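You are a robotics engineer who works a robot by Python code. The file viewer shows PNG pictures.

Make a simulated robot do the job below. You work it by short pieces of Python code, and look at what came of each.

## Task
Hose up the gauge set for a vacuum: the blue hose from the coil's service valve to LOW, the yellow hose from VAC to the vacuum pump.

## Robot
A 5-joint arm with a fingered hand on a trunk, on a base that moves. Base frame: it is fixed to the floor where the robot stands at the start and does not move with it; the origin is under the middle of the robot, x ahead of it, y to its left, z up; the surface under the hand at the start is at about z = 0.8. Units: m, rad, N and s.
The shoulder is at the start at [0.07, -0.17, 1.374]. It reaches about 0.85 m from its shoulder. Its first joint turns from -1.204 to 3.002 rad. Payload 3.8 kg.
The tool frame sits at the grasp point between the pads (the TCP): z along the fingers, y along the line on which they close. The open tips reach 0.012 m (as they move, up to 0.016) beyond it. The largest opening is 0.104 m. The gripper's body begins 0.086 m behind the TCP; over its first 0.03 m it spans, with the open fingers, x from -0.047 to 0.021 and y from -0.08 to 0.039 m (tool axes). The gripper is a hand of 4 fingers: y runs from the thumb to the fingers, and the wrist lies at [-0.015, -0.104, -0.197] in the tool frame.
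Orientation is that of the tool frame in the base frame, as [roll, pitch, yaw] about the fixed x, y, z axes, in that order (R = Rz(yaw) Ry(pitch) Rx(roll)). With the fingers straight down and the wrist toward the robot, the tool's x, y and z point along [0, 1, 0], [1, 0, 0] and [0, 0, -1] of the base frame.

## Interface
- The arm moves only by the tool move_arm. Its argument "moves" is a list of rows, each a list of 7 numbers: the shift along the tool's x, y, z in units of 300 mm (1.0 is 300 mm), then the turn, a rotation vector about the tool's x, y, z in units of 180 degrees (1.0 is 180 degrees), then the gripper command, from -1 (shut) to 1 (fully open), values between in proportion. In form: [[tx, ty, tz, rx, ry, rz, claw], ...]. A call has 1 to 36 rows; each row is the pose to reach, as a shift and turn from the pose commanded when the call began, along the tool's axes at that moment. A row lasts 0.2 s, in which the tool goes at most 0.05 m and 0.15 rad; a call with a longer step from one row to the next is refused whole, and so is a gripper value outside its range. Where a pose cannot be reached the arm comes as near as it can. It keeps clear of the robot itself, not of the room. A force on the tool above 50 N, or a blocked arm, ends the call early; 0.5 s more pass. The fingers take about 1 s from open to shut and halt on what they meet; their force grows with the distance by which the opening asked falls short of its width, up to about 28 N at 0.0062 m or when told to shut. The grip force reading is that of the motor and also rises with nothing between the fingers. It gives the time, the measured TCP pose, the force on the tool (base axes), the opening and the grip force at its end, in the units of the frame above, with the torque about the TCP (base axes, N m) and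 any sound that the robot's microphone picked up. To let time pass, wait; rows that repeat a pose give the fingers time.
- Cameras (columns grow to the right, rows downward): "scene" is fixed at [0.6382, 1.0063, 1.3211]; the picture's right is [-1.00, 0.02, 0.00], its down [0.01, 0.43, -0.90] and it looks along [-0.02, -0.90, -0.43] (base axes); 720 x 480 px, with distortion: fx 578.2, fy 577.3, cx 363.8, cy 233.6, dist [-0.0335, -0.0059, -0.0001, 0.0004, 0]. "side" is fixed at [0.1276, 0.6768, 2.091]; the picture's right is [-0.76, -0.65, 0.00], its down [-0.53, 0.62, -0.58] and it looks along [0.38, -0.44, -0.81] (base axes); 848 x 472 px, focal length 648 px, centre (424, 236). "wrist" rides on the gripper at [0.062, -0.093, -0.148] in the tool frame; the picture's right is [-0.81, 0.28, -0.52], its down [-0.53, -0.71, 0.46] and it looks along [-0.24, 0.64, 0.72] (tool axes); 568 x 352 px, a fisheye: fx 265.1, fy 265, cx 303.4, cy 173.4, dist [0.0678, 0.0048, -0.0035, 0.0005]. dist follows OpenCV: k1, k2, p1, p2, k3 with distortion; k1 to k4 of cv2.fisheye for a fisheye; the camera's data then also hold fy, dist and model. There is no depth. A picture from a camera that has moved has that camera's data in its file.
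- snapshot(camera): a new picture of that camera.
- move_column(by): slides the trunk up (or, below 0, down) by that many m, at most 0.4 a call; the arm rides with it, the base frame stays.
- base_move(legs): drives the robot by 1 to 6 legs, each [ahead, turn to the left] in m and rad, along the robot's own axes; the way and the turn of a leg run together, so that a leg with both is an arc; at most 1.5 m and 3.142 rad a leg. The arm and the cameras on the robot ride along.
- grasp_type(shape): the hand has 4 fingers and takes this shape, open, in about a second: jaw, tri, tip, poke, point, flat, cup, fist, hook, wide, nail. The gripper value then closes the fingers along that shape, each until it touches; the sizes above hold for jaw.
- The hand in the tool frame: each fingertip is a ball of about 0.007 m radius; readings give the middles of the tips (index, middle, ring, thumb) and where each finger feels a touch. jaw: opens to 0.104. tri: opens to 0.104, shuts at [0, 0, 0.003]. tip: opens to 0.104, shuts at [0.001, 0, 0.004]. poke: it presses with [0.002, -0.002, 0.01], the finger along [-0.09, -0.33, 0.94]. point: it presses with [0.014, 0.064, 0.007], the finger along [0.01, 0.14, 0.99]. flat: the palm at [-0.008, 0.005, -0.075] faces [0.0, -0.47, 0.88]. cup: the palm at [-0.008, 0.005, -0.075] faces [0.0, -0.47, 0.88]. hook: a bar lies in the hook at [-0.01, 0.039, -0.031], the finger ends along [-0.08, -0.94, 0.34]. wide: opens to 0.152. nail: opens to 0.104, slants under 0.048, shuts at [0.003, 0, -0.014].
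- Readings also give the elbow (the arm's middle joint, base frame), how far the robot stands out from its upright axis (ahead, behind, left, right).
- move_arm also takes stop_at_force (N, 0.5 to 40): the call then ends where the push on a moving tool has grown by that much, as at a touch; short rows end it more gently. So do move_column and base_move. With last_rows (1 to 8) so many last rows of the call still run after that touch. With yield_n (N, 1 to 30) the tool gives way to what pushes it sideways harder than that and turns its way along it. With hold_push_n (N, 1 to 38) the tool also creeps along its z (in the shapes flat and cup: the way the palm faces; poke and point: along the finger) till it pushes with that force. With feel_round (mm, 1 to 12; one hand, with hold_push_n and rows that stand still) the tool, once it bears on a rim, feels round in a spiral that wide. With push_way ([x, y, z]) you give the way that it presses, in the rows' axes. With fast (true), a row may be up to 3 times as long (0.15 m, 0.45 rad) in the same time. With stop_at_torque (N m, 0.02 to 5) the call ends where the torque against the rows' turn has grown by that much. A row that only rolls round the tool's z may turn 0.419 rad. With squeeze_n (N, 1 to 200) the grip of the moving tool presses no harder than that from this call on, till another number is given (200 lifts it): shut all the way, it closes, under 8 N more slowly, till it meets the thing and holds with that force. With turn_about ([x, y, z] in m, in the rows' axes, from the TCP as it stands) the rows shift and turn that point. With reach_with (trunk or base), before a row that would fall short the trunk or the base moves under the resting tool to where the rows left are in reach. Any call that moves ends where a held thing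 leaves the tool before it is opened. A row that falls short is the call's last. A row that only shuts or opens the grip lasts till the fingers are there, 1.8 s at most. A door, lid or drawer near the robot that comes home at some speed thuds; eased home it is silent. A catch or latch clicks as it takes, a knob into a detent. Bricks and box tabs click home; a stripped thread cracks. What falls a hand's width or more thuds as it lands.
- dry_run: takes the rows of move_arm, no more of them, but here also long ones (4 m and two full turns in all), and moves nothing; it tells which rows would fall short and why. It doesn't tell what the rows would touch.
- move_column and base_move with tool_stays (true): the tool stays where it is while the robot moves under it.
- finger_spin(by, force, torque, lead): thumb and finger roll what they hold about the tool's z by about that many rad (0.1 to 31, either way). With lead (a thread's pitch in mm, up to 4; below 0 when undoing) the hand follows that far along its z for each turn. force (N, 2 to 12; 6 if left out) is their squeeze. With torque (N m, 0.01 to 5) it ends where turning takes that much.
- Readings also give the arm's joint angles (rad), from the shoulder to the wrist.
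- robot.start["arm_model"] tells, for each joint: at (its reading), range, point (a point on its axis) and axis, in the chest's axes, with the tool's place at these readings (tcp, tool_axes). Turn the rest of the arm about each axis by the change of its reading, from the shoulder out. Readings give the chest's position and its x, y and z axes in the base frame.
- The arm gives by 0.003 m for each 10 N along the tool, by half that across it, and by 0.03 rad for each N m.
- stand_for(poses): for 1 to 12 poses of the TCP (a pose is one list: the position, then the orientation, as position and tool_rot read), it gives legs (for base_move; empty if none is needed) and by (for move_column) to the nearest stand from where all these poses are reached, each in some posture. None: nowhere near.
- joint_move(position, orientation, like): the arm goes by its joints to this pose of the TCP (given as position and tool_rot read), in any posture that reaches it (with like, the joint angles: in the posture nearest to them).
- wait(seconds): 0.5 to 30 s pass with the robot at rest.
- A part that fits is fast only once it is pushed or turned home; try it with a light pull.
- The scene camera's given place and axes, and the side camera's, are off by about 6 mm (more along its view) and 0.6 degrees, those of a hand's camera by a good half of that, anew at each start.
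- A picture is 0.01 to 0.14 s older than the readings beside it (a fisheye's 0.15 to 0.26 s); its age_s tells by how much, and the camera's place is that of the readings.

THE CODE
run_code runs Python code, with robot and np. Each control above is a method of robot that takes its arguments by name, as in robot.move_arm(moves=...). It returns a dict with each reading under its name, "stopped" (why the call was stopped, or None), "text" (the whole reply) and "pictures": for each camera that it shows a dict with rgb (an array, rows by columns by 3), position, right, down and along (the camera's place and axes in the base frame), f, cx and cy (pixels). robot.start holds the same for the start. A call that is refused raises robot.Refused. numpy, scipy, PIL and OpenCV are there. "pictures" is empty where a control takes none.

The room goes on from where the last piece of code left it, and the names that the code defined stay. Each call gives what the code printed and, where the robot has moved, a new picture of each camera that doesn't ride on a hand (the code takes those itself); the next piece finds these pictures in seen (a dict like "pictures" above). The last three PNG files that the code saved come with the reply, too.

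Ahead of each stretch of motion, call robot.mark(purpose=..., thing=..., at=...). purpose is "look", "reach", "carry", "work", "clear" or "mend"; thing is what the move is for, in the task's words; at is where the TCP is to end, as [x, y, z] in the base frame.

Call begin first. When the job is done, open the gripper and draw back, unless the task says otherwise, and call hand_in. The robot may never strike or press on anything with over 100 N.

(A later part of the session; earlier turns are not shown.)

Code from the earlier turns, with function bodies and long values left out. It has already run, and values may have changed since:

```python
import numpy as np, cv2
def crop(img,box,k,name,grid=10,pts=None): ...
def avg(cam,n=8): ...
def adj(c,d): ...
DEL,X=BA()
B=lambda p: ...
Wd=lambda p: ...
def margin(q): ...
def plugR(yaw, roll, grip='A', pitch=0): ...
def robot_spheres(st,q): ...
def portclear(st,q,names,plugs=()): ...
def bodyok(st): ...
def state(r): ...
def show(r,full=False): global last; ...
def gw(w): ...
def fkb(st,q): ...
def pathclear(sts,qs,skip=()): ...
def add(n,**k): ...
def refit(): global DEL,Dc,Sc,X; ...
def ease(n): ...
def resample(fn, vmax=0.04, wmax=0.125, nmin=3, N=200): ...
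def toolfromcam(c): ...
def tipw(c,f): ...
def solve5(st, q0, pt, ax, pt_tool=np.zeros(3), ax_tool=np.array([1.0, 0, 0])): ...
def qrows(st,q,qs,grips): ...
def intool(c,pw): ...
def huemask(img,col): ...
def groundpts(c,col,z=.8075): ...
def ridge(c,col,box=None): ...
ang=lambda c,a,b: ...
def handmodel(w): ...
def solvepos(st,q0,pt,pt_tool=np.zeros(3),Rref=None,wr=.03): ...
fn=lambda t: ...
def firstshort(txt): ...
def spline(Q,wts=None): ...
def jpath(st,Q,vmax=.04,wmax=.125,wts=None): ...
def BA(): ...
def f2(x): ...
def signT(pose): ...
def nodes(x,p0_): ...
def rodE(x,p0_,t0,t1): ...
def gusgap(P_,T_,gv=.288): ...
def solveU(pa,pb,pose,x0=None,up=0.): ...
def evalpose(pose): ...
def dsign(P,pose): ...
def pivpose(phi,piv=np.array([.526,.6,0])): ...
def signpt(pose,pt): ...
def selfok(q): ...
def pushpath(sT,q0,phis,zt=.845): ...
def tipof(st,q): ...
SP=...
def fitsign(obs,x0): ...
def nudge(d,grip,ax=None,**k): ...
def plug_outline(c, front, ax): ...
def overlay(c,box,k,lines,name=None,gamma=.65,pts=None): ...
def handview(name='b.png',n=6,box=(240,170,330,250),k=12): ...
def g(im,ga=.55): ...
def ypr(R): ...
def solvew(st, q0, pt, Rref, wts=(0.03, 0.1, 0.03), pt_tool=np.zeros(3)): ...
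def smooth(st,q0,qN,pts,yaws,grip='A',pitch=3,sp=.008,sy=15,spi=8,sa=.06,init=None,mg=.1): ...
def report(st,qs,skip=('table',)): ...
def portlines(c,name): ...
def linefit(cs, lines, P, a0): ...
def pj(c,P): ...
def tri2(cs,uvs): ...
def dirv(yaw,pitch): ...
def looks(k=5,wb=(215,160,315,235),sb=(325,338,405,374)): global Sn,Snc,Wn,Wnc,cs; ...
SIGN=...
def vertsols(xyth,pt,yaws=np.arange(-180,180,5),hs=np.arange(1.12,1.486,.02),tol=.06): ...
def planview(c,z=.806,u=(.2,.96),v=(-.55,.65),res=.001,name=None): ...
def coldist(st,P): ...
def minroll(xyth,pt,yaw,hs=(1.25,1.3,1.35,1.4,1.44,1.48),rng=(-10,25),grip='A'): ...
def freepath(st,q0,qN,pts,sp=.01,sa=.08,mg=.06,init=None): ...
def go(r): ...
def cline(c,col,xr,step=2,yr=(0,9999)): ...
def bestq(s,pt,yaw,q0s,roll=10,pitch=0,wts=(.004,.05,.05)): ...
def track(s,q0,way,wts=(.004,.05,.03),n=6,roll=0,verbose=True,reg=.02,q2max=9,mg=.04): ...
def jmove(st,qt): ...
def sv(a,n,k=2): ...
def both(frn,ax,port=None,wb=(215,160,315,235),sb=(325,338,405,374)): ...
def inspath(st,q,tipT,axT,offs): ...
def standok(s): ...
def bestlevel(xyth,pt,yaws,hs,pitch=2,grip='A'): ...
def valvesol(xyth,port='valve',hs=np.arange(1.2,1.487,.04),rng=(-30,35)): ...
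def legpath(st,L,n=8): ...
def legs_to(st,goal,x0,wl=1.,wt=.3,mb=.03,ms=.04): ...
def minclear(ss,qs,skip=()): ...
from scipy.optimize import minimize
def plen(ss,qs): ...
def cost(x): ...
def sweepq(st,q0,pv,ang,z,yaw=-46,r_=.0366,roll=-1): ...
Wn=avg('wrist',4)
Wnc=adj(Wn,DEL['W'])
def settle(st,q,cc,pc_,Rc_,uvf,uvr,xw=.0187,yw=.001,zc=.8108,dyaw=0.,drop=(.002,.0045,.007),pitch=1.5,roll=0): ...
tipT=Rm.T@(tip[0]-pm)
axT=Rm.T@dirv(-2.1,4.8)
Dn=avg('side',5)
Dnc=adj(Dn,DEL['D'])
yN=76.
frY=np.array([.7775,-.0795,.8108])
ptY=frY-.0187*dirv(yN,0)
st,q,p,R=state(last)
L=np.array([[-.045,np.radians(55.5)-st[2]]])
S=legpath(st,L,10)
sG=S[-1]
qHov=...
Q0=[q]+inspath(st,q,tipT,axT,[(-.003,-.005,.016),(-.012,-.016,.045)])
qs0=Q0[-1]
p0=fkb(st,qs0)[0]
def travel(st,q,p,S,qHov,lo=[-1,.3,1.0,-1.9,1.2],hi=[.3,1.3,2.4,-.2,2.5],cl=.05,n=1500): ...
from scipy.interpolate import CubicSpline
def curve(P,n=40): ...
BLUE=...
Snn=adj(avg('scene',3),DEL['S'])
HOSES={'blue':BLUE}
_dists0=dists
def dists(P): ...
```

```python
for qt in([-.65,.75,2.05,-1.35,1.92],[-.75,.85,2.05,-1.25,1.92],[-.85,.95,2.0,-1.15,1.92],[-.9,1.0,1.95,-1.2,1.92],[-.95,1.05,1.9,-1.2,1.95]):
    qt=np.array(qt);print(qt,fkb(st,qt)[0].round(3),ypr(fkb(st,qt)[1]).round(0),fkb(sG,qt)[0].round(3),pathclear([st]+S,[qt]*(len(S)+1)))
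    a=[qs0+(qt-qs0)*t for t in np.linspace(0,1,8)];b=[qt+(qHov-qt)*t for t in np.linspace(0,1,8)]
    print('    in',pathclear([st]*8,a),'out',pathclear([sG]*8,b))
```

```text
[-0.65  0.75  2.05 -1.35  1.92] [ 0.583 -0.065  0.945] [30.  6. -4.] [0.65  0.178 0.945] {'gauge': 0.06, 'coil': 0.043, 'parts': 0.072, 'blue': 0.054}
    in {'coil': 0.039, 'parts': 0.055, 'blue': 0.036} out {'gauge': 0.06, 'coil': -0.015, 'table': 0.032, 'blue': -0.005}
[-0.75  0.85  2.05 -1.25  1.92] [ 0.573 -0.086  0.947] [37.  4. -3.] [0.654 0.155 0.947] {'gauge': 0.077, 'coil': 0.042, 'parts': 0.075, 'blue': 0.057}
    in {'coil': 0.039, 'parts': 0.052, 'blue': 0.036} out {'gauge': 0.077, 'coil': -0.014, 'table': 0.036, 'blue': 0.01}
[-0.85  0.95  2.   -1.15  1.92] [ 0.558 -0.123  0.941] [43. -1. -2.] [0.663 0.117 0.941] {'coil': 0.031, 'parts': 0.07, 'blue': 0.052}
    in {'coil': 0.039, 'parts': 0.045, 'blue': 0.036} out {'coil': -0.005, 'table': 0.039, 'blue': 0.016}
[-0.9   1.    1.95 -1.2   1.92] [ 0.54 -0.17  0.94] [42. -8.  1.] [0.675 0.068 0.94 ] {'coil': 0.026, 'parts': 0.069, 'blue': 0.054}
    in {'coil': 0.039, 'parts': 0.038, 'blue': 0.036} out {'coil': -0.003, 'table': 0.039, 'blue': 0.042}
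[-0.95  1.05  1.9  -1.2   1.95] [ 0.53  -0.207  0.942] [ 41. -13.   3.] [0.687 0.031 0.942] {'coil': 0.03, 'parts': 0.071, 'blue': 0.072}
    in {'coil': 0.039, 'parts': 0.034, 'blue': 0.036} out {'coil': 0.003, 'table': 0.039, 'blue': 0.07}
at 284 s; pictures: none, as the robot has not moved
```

```python
st,q,p,R=state(last)
qt=np.array([-.97,1.08,1.88,-1.2,1.95]);print(fkb(st,qt)[0],fkb(sG,qt)[0],pathclear([st]+S,[qt]*(len(S)+1)))
Q=freepath(st,qs0,qt,np.array([(.625,.035,.945),(.59,-.04,.955),(.555,-.13,.952)]))
report(st,Q)
Q2=freepath(sG,qt,qHov,np.array([(.705,-.035,.93),(.735,-.075,.905),(.76,-.097,.877)]));report(sG,Q2)
qs=[q,q,Q0[1]]+jpath(st,[Q0[1]]+Q,vmax=.04,wmax=.135)
robot.mark(purpose='clear',thing='blue hose at the service valve',at=[float(x) for x in Wd(fkb(st,qt)[0])])
gr=[gw(.027),gw(.034)]+[gw(w) for w in np.linspace(.035,.1,len(qs)-2)]
r=robot.move_arm(moves=qrows(st,q,qs,gr))
st,q,p,R=go(r);print(q-qt)
Sn=avg('scene',4);Dn=avg('side',4)
crop(g(Sn['rgb'],.65),(290,220,520,400),6,'a.png');crop(g(Dn['rgb'],.7),(280,200,500,440),5,'b.png');
```

```text
[ 0.5293 -0.2227  0.9459] [0.6959 0.0183 0.9459] {'coil': 0.025, 'parts': 0.074}
[ 0.05  0.29  1.62 -1.92  1.79] [0.653 0.076 0.919] [  3. -10. -17.] self 0.43 {'coil': 0.039, 'blue': 0.036}
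[-0.19  0.41  1.89 -1.8   1.82] [0.629 0.03  0.939] [ 10.  -0. -13.] self 0.55 {'blue': 0.068}
[-0.45  0.61  2.03 -1.65  1.85] [ 0.593 -0.041  0.949] [19.  1. -5.] self 0.58 {'parts': 0.078}
[-0.71  0.84  2.   -1.44  1.9 ] [ 0.557 -0.13   0.947] [30. -5.  2.] self 0.80 {'parts': 0.076}
[-0.97  1.08  1.88 -1.2   1.95] [ 0.529 -0.223  0.946] [ 41. -15.   4.] self 1.03 {'parts': 0.074}
[-0.97  1.08  1.88 -1.2   1.95] [0.696 0.018 0.946] [ 76. -15.   4.] self 1.03 {'coil': 0.025}
[-1.    1.07  1.69 -0.99  1.92] [ 0.71  -0.035  0.921] [ 78. -17.   2.] self 1.02 {'coil': 0.032}
[-0.96  1.03  1.46 -0.74  1.89] [ 0.737 -0.075  0.9  ] [ 78. -14.   1.] self 0.99 {'coil': 0.058}
[-0.85  0.97  1.2  -0.45  1.87] [ 0.76  -0.097  0.877] [77. -7.  1.] self 0.92 {'coil': 0.074}
[-0.71  0.88  0.93 -0.14  1.85] [ 0.769 -0.102  0.852] [76.  2. -0.] self 0.84 {'coil': 0.073}
t 288.8 stopped None | base [0.2025 0.2329] hd 20.6 h 1.4617 q [-0.977  1.087  1.881 -1.199  1.958]
  tcp [ 0.5286 -0.2239  0.9458] x [ 0.7255  0.6384 -0.2571] y [ 0.6732 -0.7358  0.073 ] F [-0.4603  1.2602  1.1   ] M [ 0.0153 -0.042  -0.03  ] w 0.0957 gf 0.1
   fingertips: [[0.009, 0.0566, 0.0031], [-0.0087, 0.0571, 0.0029], [-0.025, -0.007, -0.0558], [0.0008, -0.0583, 0.0017]]
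   joints allow a turn about the tool's z of: [0.0, 0.0]
   stops so far: 1
[-0.007  0.007  0.001  0.001  0.008]
at 289 s; pictures: scene, side, a.png, b.png
```

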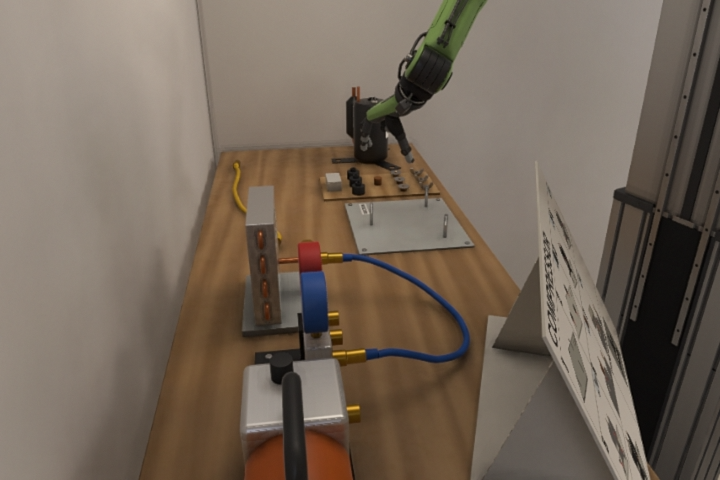

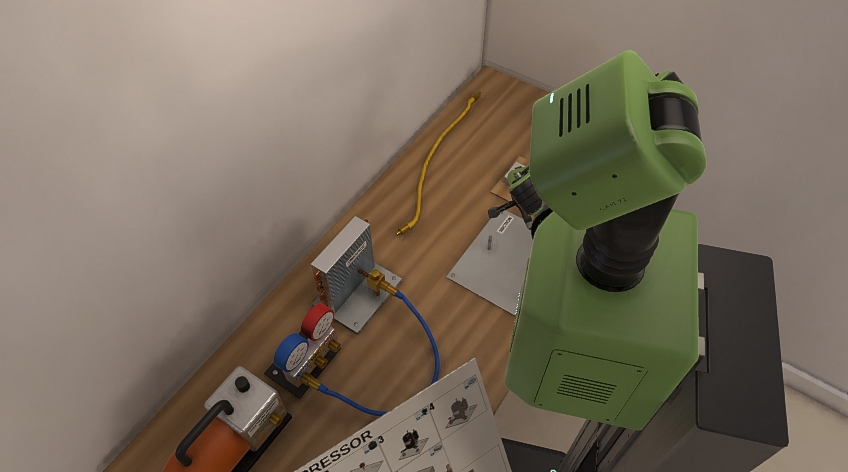

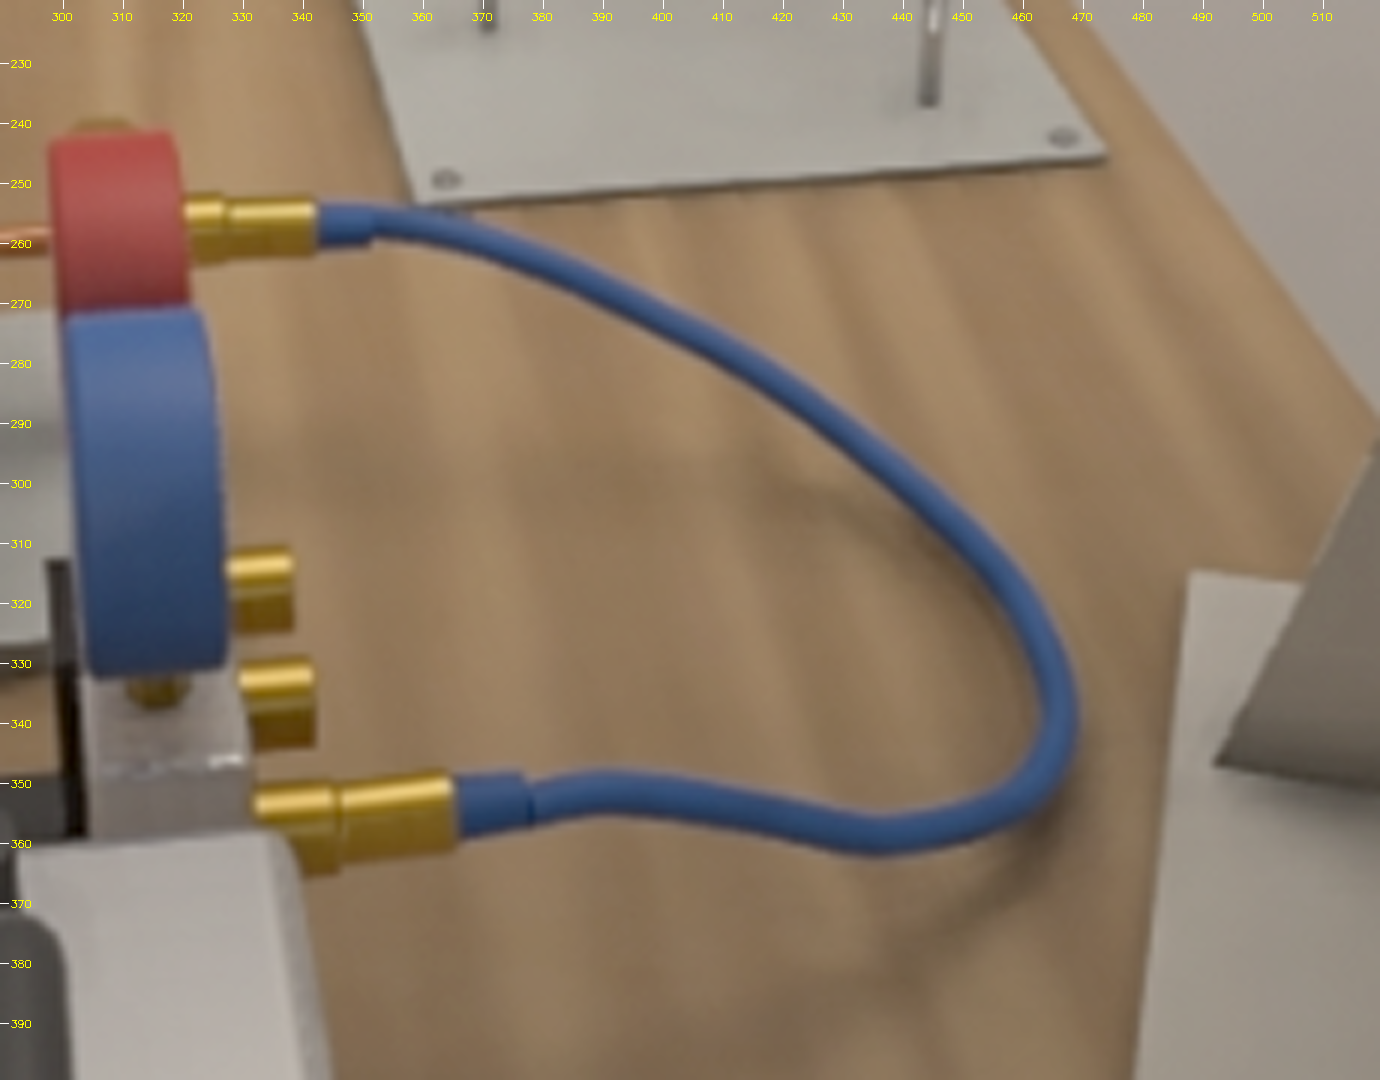

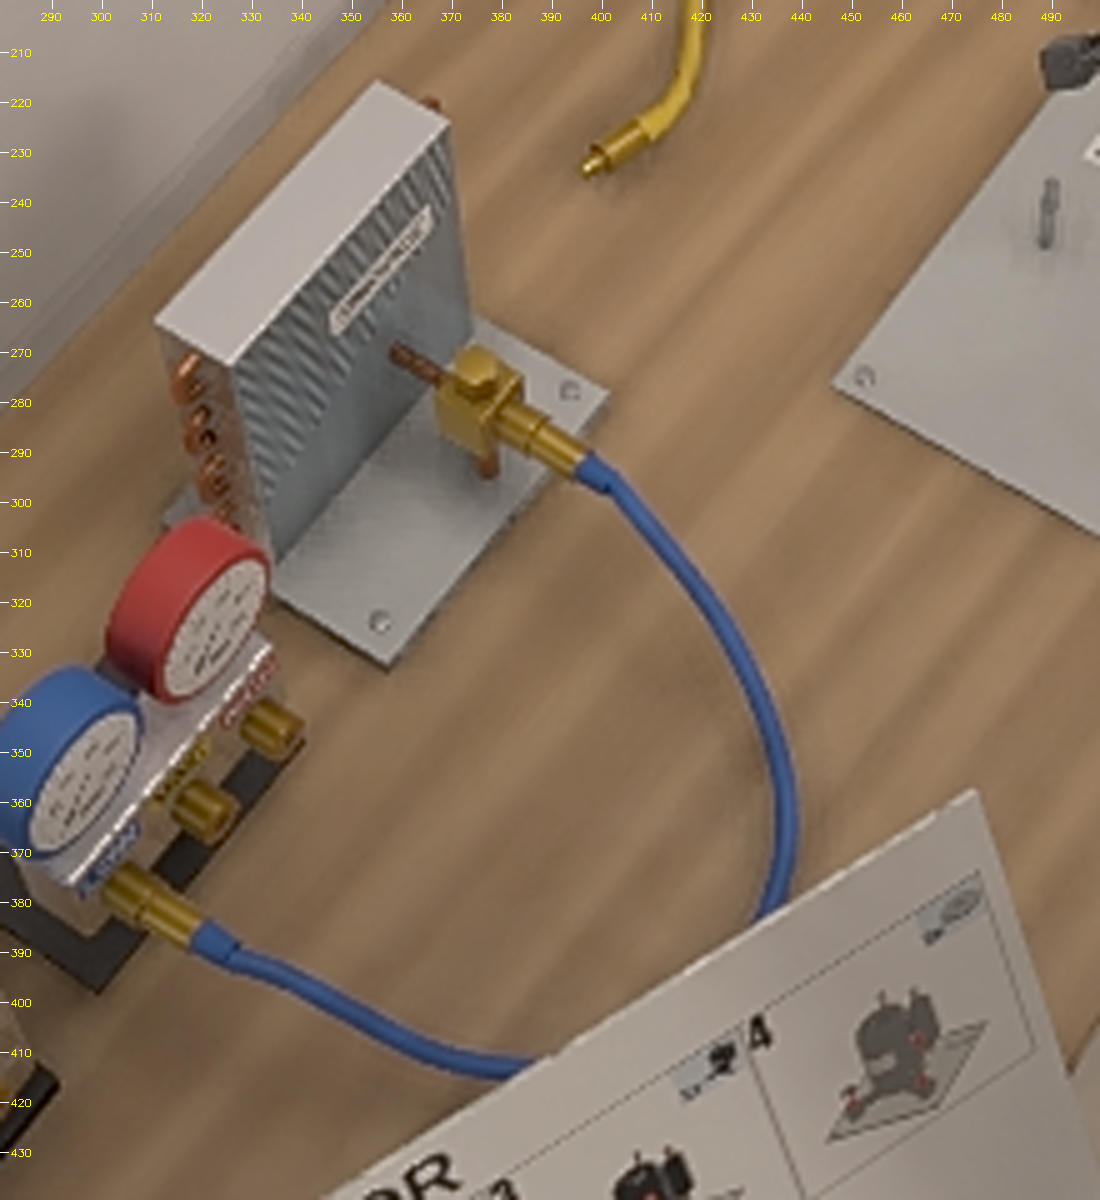

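```python
st,q,p,R=state(last)
qt2=solvew(sG,q,np.array([.735,-.09,.925]),plugR(np.radians(76),0,'A',np.radians(-8)),wts=(.02,.05,.05))
S=legpath(st,L,10);sG=S[-1]
print(qt2.round(2),fkb(st,qt2)[0],pathclear([st]+S,[qt2]*(len(S)+1)))
qs=jpath(st,[q,(q+qt2)/2,qt2],vmax=.04,wmax=.135);print(len(qs),pathclear([st]*len(qs),qs))
assert minclear([st]+S,[qt2]*(len(S)+1))>.05 and margin(qt2)>.05
robot.mark(purpose='reach',thing='yellow hose plug',at=[float(x) for x in Wd(ptY)])
go(robot.grasp_type(shape='jaw'))
gr=[gw(w) for w in np.linspace(.085,.045,len(qs))]
st,q,p,R=go(robot.move_arm(moves=qrows(st,q,qs,gr)));assert np.abs(q-qt2).max()<.05
st,q,p,R=go(robot.base_move(legs=[[float(a),float(t)] for a,t in L]))
_=avg('wrist',2);Wn=avg('wrist',5);Wnc=adj(Wn,DEL['W'])
sv(g(Wn['rgb'],.7),'a.png');planview(Wnc,z=.8108,u=(.70,.86),v=(-.22,-.02),res=.0002,name='b.png');
```

```text
[-1.12  1.16  1.54 -0.77  2.17] [ 0.4989 -0.3334  0.925 ] {'coil': 0.079, 'parts': 0.054}
5 {'parts': 0.056}
Traceback (most recent call last):
  File "code213", line 6, in <module>
    assert minclear([st]+S,[qt2]*(len(S)+1))>.05 and margin(qt2)>.05
           ^^^^^^^^^^^^^^^^^^^^^^^^^^^^^^^^^^^^^^^^^^^^^^^^^^^^^^^^^
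AssertionError
at 289 s; pictures: none, as the robot has not moved
```

```python
qt2=solvew(sG,q,np.array([.75,-.09,.912]),plugR(np.radians(76),0,'A',np.radians(-10)),wts=(.02,.05,.05))
print(qt2.round(2),fkb(st,qt2)[0],pathclear([st]+S,[qt2]*(len(S)+1)))
qs=jpath(st,[q,(q+qt2)/2,qt2],vmax=.04,wmax=.135);print(len(qs),pathclear([st]*len(qs),qs))
assert minclear([st]+S,[qt2]*(len(S)+1))>.038 and margin(qt2)>.05
robot.mark(purpose='reach',thing='yellow hose plug',at=[float(x) for x in Wd(ptY)])
go(robot.grasp_type(shape='jaw'))
gr=[gw(w) for w in np.linspace(.085,.045,len(qs))]
st,q,p,R=go(robot.move_arm(moves=qrows(st,q,qs,gr)));assert np.abs(q-qt2).max()<.05
st,q,p,R=go(robot.base_move(legs=[[float(a),float(t)] for a,t in L]))
_=avg('wrist',2);Wn=avg('wrist',5);Wnc=adj(Wn,DEL['W'])
sv(g(Wn['rgb'],.7),'a.png');planview(Wnc,z=.8108,u=(.70,.86),v=(-.22,-.02),res=.0002,name='b.png');
```

```text
[-1.05  1.11  1.42 -0.62  2.08] [ 0.5114 -0.3426  0.912 ] {'coil': 0.077, 'parts': 0.042}
6 {'parts': 0.048}
t 289.7 stopped None | base [0.2027 0.2326] hd 20.6 h 1.4617 q [-0.976  1.086  1.881 -1.199  1.955]
  tcp [ 0.5291 -0.2237  0.9455] x [ 0.7255  0.6384 -0.2571] y [ 0.6732 -0.7358  0.073 ] F [-0.3748  0.244   0.8   ] M [ 0.0034  0.0298 -0.03  ] w 0.0982 gf 0.1
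   fingertips: [[0.0058, 0.0571, 0.0023], [-0.0109, 0.0596, 0.0042], [-0.0272, 0.0516, 0.0016], [-0.0002, -0.059, 0.0023]]
   stops so far: 1
t 291.6 stopped None | base [0.2027 0.2329] hd 20.6 h 1.4617 q [-1.052  1.117  1.422 -0.618  2.08 ]
  tcp [ 0.5102 -0.3423  0.9125] x [ 0.7371  0.6538 -0.1712] y [ 0.6658 -0.7459  0.0183] F [0.0226 0.1987 0.2   ] M [0.0221 0.0176 0.02  ] w 0.0448 gf 0.0
   fingertips: [[0.0052, 0.0298, 0.0043], [-0.0108, 0.0308, 0.0046], [-0.0276, 0.0294, 0.0005], [-0.0003, -0.0283, 0.0027]]
   joints allow a turn about the tool's z of: [0.0, 0.0]
   stops so far: 1
t 293.7 stopped None | base [0.1684 0.2063] hd 55.3 h 1.4626 q [-1.052  1.115  1.422 -0.618  2.079]
  tcp [ 0.7471 -0.0915  0.9119] x [ 0.2363  0.9563 -0.1721] y [ 0.9714 -0.2371  0.0163] F [-0.0226 -0.1987 -0.2   ] M [ 0.0176 -0.0221  0.05  ] w 0.0449 gf 0.0
   fingertips: [[0.0056, 0.0306, 0.0044], [-0.0108, 0.0292, 0.0044], [-0.0276, 0.0294, 0.0005], [0.0001, -0.031, 0.0029]]
   stops so far: 1
at 294 s; pictures: scene, side, a.png, b.png
```

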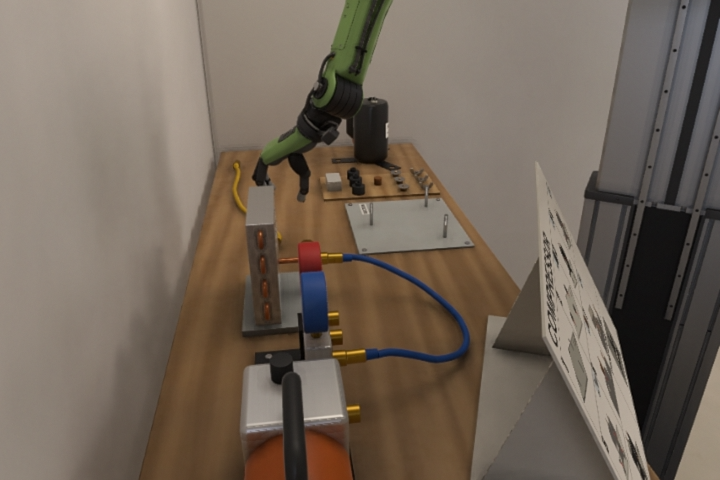

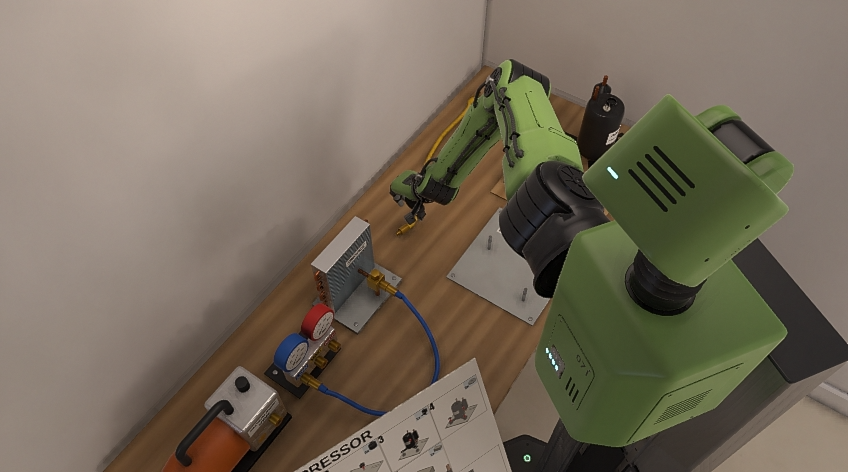

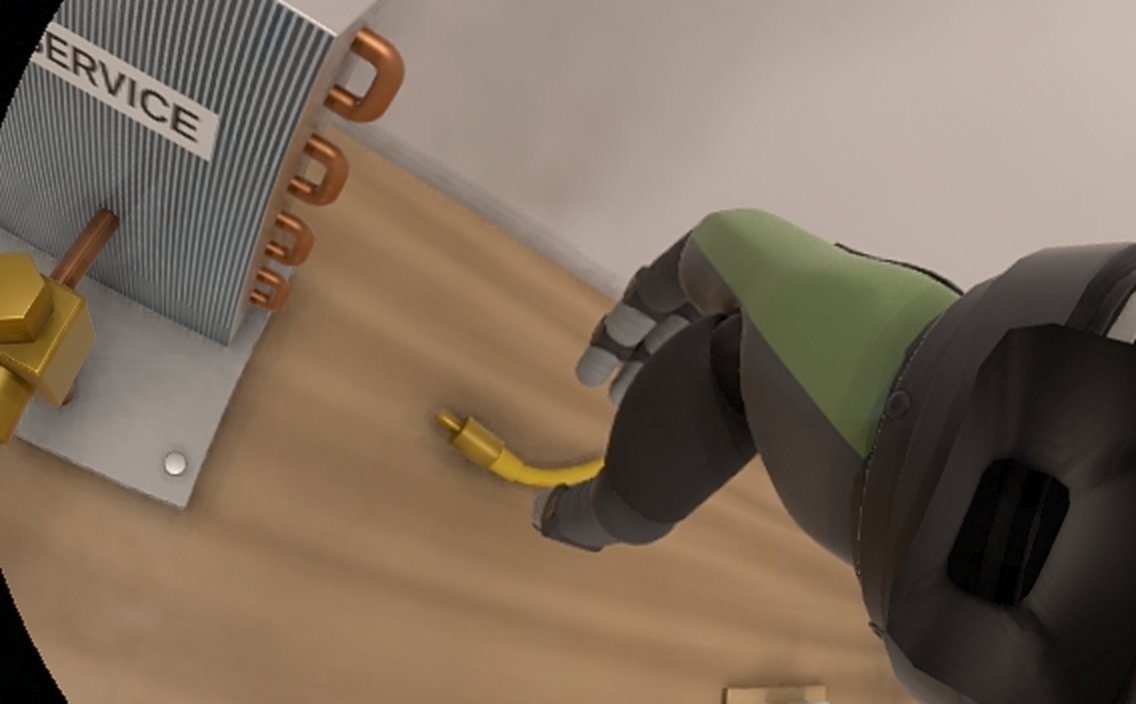

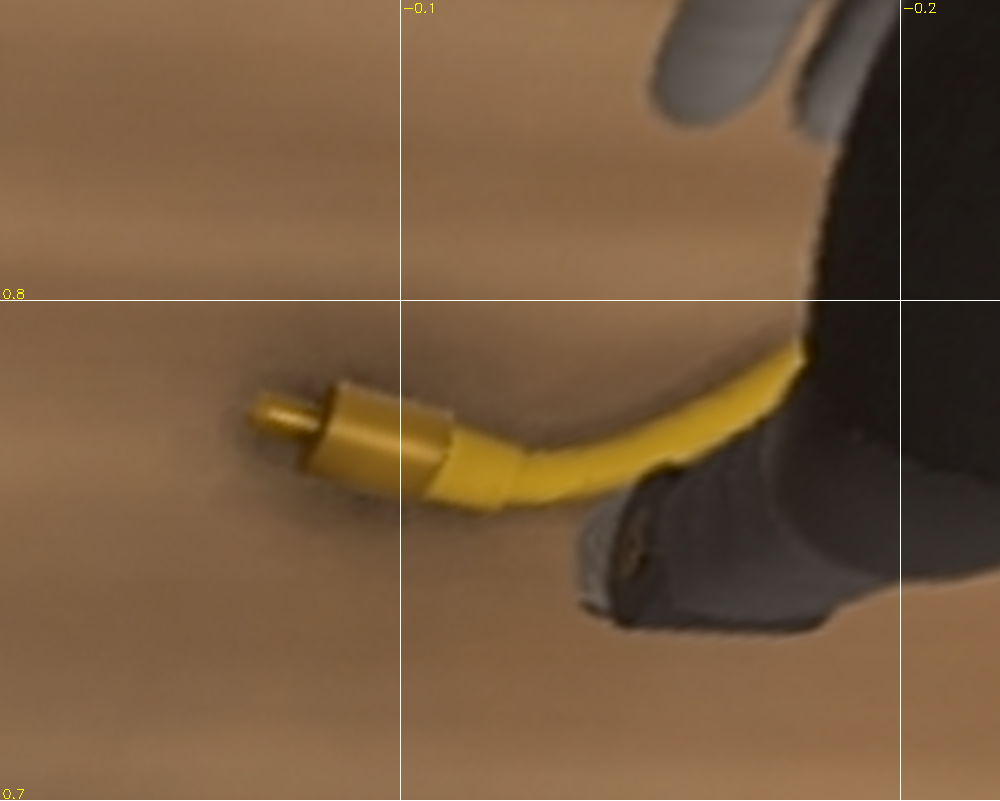

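```python
st,q,p,R=state(last);pm,Rm=fkb(st,q);pc_,Rc_=toolfromcam(Wn);off=pm-B(pc_);print(off)
frY=np.array([.7748,-.0835,.8108]);yN=76
Rr=plugR(np.radians(yN),0,'A',np.radians(2.5))
tg=frY-.0183*dirv(yN,0)-.001*Rr[:,1]+off;tg[2]=.8175
qs=track(st,q,[(tg[0]-.008,tg[1]+.003,.865,yN,-2),(tg[0],tg[1],.835,yN,2),(tg[0],tg[1],tg[2],yN,2.5)],wts=(.01,.1,.06),n=2,roll=0,reg=.002,verbose=False)
report(st,qs)
gr=[gw(w) for w in (.045,.042,.038,.034,.032,.032)]
r=robot.move_arm(moves=qrows(st,q,qs,gr))
st,q,p,R=go(r);print(ypr(R),q-qs[-1])
c,cc=handview();pc_,Rc_=toolfromcam(c)
```

```text
[-0.0002  0.      0.0021]
[-0.93  1.02  1.27 -0.47  1.97] [ 0.754 -0.095  0.889] [76. -6.  0.] self 0.97 {}
[-0.8   0.93  1.09 -0.31  1.88] [ 0.761 -0.098  0.865] [76. -2. -0.] self 0.88 {'coil': 0.073}
[-0.71  0.88  0.97 -0.22  1.81] [ 0.765 -0.099  0.85 ] [76. -0. -0.] self 0.84 {'coil': 0.07}
[-0.61  0.83  0.82 -0.11  1.75] [ 0.769 -0.101  0.835] [76.  2.  0.] self 0.79 {'coil': 0.069}
[-0.56  0.8   0.75 -0.07  1.7 ] [ 0.769 -0.101  0.826] [76.  2.  1.] self 0.77 {'coil': 0.069}
[-0.5   0.78  0.66 -0.02  1.66] [ 0.769 -0.101  0.818] [76.  2.  1.] self 0.75 {'coil': 0.07}
t 295.4 stopped None | base [0.1686 0.2066] hd 55.2 h 1.4626 q [-0.497  0.777  0.66  -0.017  1.655]
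  tcp [ 0.7692 -0.1018  0.8173] x [0.2377 0.9703 0.044 ] y [ 0.971  -0.2386  0.0156] F [ 0.0767 -0.21   -0.1   ] M [-0.0253  0.0431  0.01  ] w 0.0311 gf 0.1
   fingertips: [[0.0064, 0.0231, 0.004], [-0.0112, 0.0231, 0.0051], [-0.0273, 0.0241, 0.0015], [0.0006, -0.0237, 0.0023]]
   joints allow a turn about the tool's z of: [0.175, 0.0]
   stops so far: 1
[76.2351  2.521   0.8925] [ 0.0034  0.0002 -0.0047  0.0072 -0.0047]
at 295 s; pictures: scene, side, b.png
```

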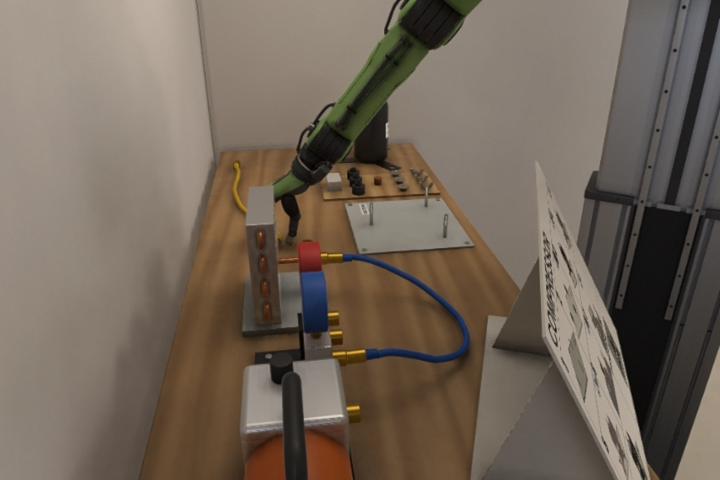

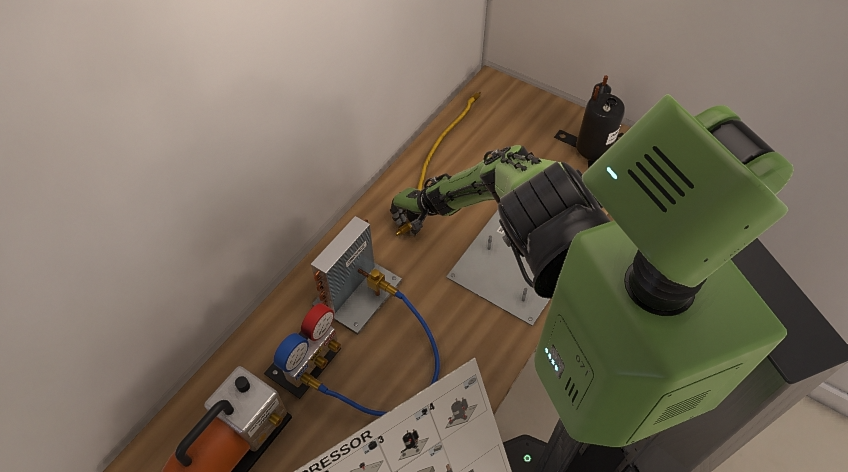

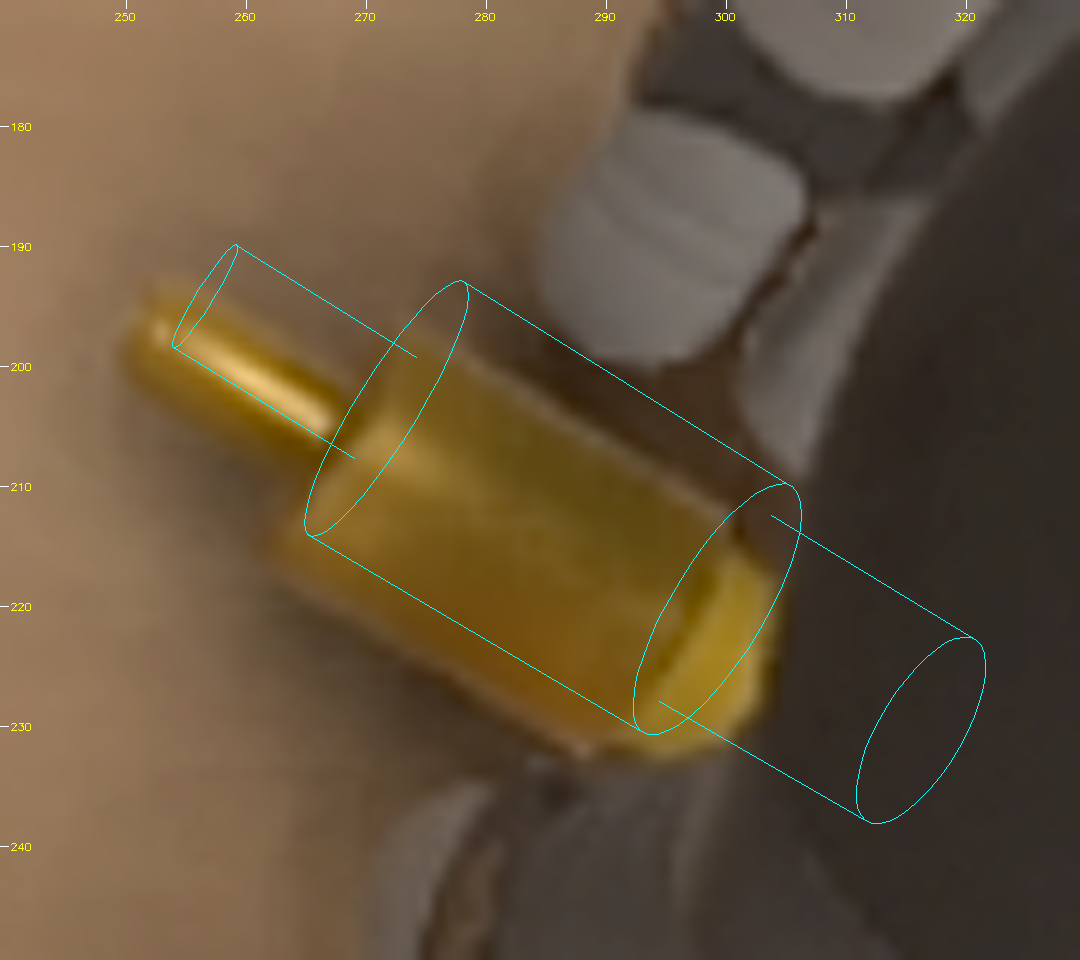

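```python
st,q,p,R=state(last)
qs=settle(st,q,cc,pc_,Rc_,(267.3,206.6),(294.3,222.5),xw=.0178,yw=.001,dyaw=0,pitch=2.5)
r=robot.move_arm(moves=qrows(st,q,qs,gw(.032)),stop_at_force=2.5)
st,q,p,R=show(r);print(ypr(R))
c,cc=handview();pc_,Rc_=toolfromcam(c)
```

```text
front in tool [0.0198 0.0007 0.0065] len 0.0233 plug yaw 75.2 hand [76.2669  2.627   0.9763]
shift [0.0003 0.0023]
[-0.49  0.77  0.65 -0.02  1.64] [ 0.77  -0.098  0.816] [76.  3.  1.] self 0.74 {'coil': 0.068}
[-0.47  0.77  0.63 -0.01  1.63] [ 0.77  -0.098  0.813] [76.  3.  1.] self 0.73 {'coil': 0.069}
[-0.45  0.76  0.6   0.01  1.62] [ 0.77  -0.098  0.811] [76.  2.  1.] self 0.73 {'coil': 0.069}
t 296.6 stopped stopped in row 3: the force on the tool changed by as much as was asked; the commanded pose now lies on the row's line, as far along as the tool got | base [0.1684 0.2064] hd 55.2 h 1.4625 q [-0.478  0.766  0.639 -0.014  1.639]
  tcp [ 0.7681 -0.0999  0.8127] x [0.2416 0.9693 0.045 ] y [ 0.97   -0.2425  0.0166] F [0.698  0.8263 0.6   ] M [-0.042  -0.0153  0.04  ] w 0.0318 gf 0.0
   fingertips: [[0.0064, 0.0231, 0.004], [-0.011, 0.023, 0.0044], [-0.0273, 0.0241, 0.0015], [0.0006, -0.0237, 0.0023]]
   touch: [-, [-0.0143, 0.0205, 0.0122], -, -]
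   joints allow a turn about the tool's z of: [0.175, 0.0]
   stops so far: 1
   stopped in row 3: the force on the tool changed by as much as was asked; the commanded pose now lies on the row's line, as far along as the tool got
[76.0059  2.5783  0.9497]
at 297 s; pictures: scene, side, b.png
```

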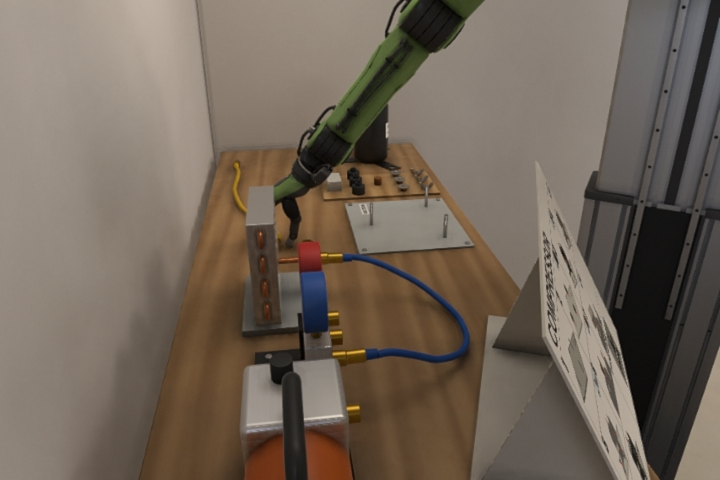

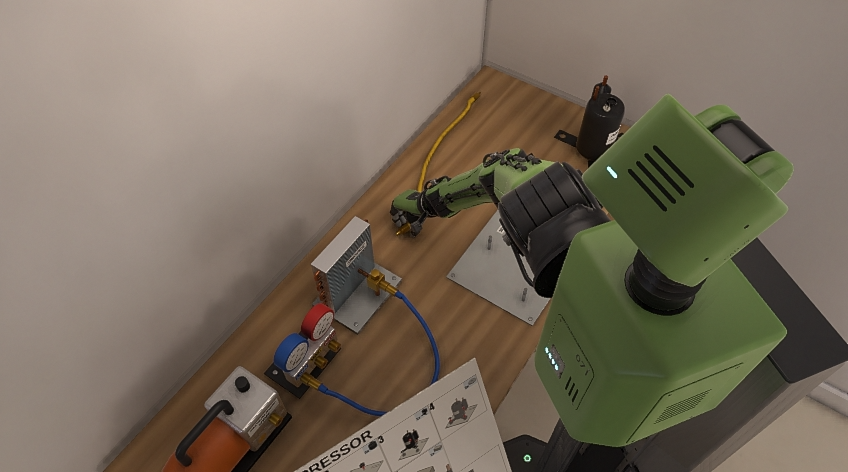

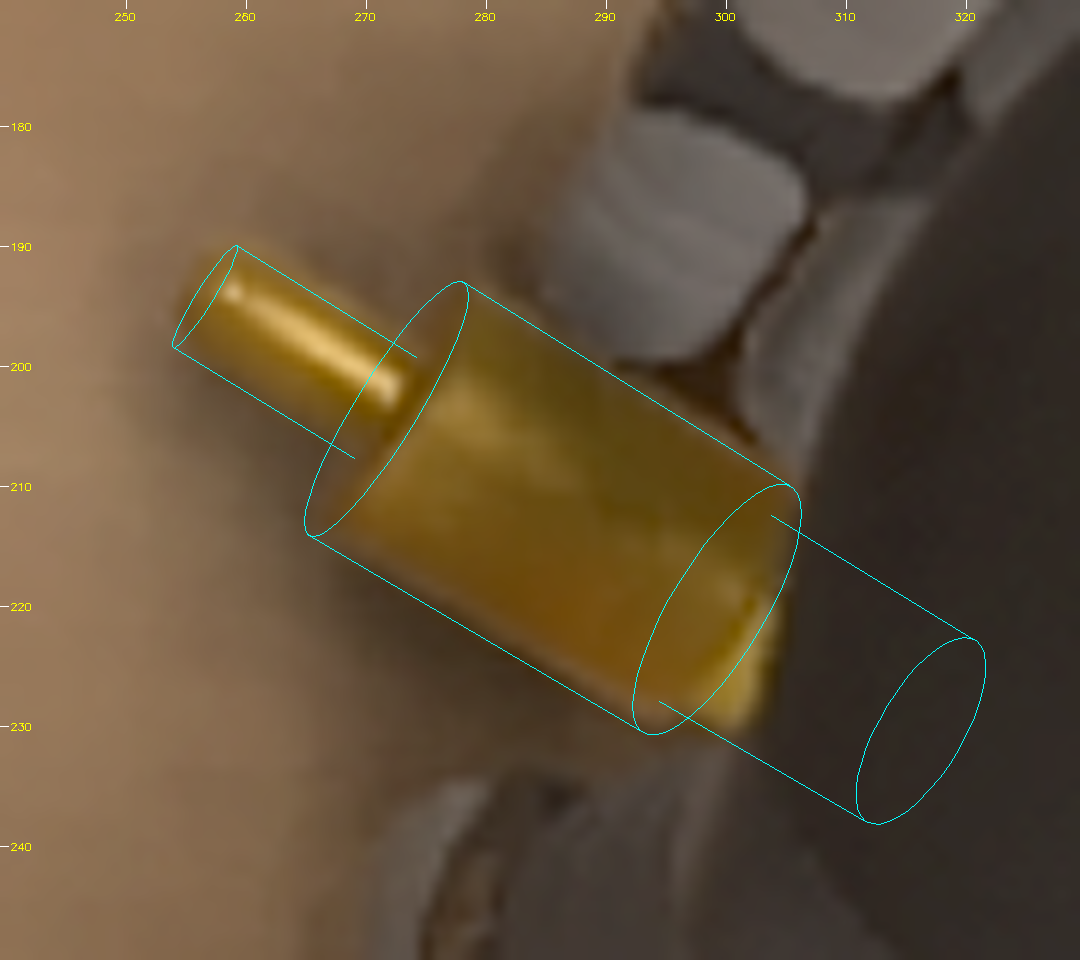

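```python
st,q,p,R=state(last)
qN=solve5(st,np.array([.33,.15,1.15,-1.65,2.47]),np.array([.635,.4515,.875]),dirv(-1,0))
pts=np.array([(.766,-.098,.85),(.745,-.085,.895),(.685,-.035,.918),(.64,.045,.927),(.62,.15,.928),(.613,.26,.928),(.613,.35,.924),(.618,.412,.908),(.625,.44,.891),(.631,.449,.88)])
yaws=[77,80,86,88,84,75,62,44,27,12]
Q=smooth(st,q,qN,pts,yaws,pitch=2,sp=.005,sy=8,spi=6,sa=.08)
report(st,Q)
print([round(portclear(st,x,['valve','HIGH','VAC','LOW','pump']),3) for x in Q])
qs=jpath(st,Q,vmax=.032,wmax=.10);print(len(qs),pathclear([st]*len(qs),qs,skip=('table',)))
```

```text
[-0.48  0.77  0.64 -0.01  1.64] [ 0.768 -0.099  0.813] [76.  2.  1.] self 0.73 {'coil': 0.07}
[-0.72  0.88  1.02 -0.31  1.81] [ 0.765 -0.098  0.853] [75. -2.  1.] self 0.84 {'coil': 0.065}
[-0.94  1.02  1.37 -0.61  1.92] [ 0.745 -0.084  0.893] [ 77. -10.   1.] self 0.98 {'coil': 0.069}
[-1.05  1.07  1.7  -0.88  1.93] [ 0.687 -0.033  0.911] [ 81. -14.  -2.] self 1.02 {'coil': 0.046}
[-0.98  0.98  1.94 -1.09  1.84] [0.64  0.047 0.923] [ 82. -10.  -4.] self 0.93 {'coil': 0.042, 'blue': 0.046}
[-0.75  0.76  2.05 -1.24  1.72] [0.62  0.15  0.928] [78. -1. -6.] self 0.72 {'coil': 0.063, 'blue': 0.055}
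[-0.47  0.5   2.03 -1.37  1.64] [0.613 0.258 0.929] [ 69.   8. -12.] self 0.47 {'gauge': 0.046}
[-0.22  0.31  1.89 -1.49  1.66] [0.613 0.349 0.923] [ 57.  11. -20.] self 0.45 {'sign': 0.052, 'gauge': 0.045, 'blue': 0.031}
[-0.02  0.21  1.68 -1.56  1.79] [0.617 0.411 0.909] [ 44.   8. -26.] self 0.35 {'sign': 0.02, 'gauge': 0.039, 'pump': 0.047, 'blue': 0.031}
[ 0.11  0.16  1.49 -1.6   2.01] [0.624 0.439 0.892] [ 30.   4. -29.] self 0.30 {'sign': 0.012, 'gauge': 0.039, 'pump': 0.038, 'blue': 0.031}
[ 0.2   0.14  1.35 -1.63  2.25] [0.631 0.449 0.881] [ 14.   1. -28.] self 0.28 {'sign': 0.015, 'gauge': 0.044, 'pump': 0.039, 'blue': 0.031}
[ 0.26  0.12  1.24 -1.67  2.51] [0.635 0.451 0.875] [ -1.  -0. -25.] self 0.26 {'sign': 0.02, 'gauge': 0.053, 'pump': 0.046, 'blue': 0.034}
[0.118, 0.135, 0.148, 0.108, 0.05, 0.071, 0.059, 0.054, 0.051, 0.036, 0.032, 0.033]
31 {'sign': 0.011, 'gauge': 0.038, 'pump': 0.038, 'coil': 0.042, 'blue': 0.023}
at 297 s; pictures: none, as the robot has not moved
```

```python
for x in Q[-4:]:
    A=robot_spheres(st,x);D=dists(A[:,:3])['sign']-A[:,3];i=D.argmin();print(i,A[i].round(3),D[i].round(3))
qN=solve5(st,np.array([.33,.15,1.15,-1.65,2.47]),np.array([.641,.4515,.875]),dirv(-1,0))
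pts=np.array([(.766,-.098,.85),(.745,-.085,.895),(.685,-.035,.918),(.64,.045,.927),(.622,.15,.928),(.619,.26,.928),(.623,.35,.926),(.631,.41,.912),(.637,.438,.894),(.640,.449,.881)])
yaws=[77,80,86,88,84,75,60,42,25,11]
Q=smooth(st,q,qN,pts,yaws,pitch=0,sp=.004,sy=8,spi=4,sa=.08)
report(st,Q)
print([round(portclear(st,x,['valve','HIGH','VAC','LOW','pump']),3) for x in Q])
qs=jpath(st,Q,vmax=.032,wmax=.10);print(len(qs),pathclear([st]*len(qs),qs,skip=('table',)))
Sn=avg('scene',4);Dn=avg('side',4);Snc=adj(Sn,DEL['S']);Dnc=adj(Dn,DEL['D'])
pts_=[signpt(SIGN,SP[k]) for k in('top1','top2','foot1','foot2','base1','base2','bot1')]
print(pj(Snc,np.array(pts_)).round(1).tolist());print(pj(Dnc,np.array(pts_)).round(1).tolist())
crop(g(Snc['rgb'],.7),(470,150,590,370),6,'a.png');crop(g(Dnc['rgb'],.7),(440,340,510,400),12,'b.png');
```

```text
83 [0.434 0.182 1.102 0.036] 0.02
84 [0.433 0.208 1.102 0.036] 0.012
84 [0.442 0.234 1.108 0.036] 0.015
84 [0.448 0.254 1.113 0.036] 0.02
[-0.48  0.77  0.64 -0.01  1.64] [ 0.768 -0.099  0.813] [76.  2.  1.] self 0.73 {'coil': 0.07}
[-0.72  0.88  1.02 -0.31  1.85] [ 0.765 -0.098  0.852] [73. -1.  1.] self 0.84 {'coil': 0.063}
[-0.94  1.02  1.37 -0.62  2.  ] [ 0.745 -0.084  0.893] [74. -8.  1.] self 0.97 {'coil': 0.073}
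[-1.05  1.06  1.7  -0.9   2.02] [ 0.687 -0.033  0.912] [ 76. -11.  -1.] self 1.01 {'coil': 0.049}
[-0.97  0.97  1.94 -1.13  1.91] [0.64  0.047 0.924] [78. -9. -3.] self 0.92 {'coil': 0.043, 'blue': 0.048}
[-0.72  0.74  2.04 -1.3   1.74] [0.622 0.15  0.929] [74. -2. -6.] self 0.70 {'coil': 0.062, 'blue': 0.055}
[-0.41  0.49  2.   -1.47  1.61] [0.619 0.259 0.928] [ 66.   5. -12.] self 0.49 {'gauge': 0.041}
[-0.13  0.31  1.83 -1.61  1.62] [0.623 0.35  0.925] [ 56.   6. -19.] self 0.45 {'sign': 0.053, 'gauge': 0.033, 'blue': 0.032}
[ 0.06  0.22  1.61 -1.66  1.77] [0.63  0.409 0.912] [ 44.   3. -25.] self 0.36 {'sign': 0.024, 'gauge': 0.024, 'pump': 0.037, 'blue': 0.033}
[ 0.18  0.17  1.42 -1.66  1.99] [0.637 0.438 0.895] [ 29.   1. -27.] self 0.31 {'sign': 0.022, 'gauge': 0.026, 'pump': 0.026, 'blue': 0.034}
[ 0.24  0.15  1.29 -1.66  2.25] [0.64  0.449 0.882] [ 14.  -0. -26.] self 0.29 {'sign': 0.023, 'gauge': 0.036, 'pump': 0.03, 'blue': 0.032}
[ 0.28  0.13  1.21 -1.67  2.5 ] [0.641 0.451 0.875] [ -1.  -0. -25.] self 0.27 {'sign': 0.024, 'gauge': 0.048, 'pump': 0.04, 'blue': 0.034}
[0.118, 0.136, 0.149, 0.11, 0.052, 0.07, 0.054, 0.048, 0.048, 0.027, 0.023, 0.027]
31 {'sign': 0.022, 'gauge': 0.024, 'pump': 0.026, 'coil': 0.042, 'blue': 0.027}
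[[535.7, 160.5], [543.0, 337.0], [492.0, 346.0], [481.2, 485.5], [488.1, 314.1], [465.4, 551.2], [616.1, 331.1]]
[[473.8, 357.2], [249.6, 497.8], [424.1, 421.5], [313.1, 494.7], [454.7, 395.7], [271.9, 515.8], [511.4, 475.2]]
at 297 s; pictures: a.png, b.png
```

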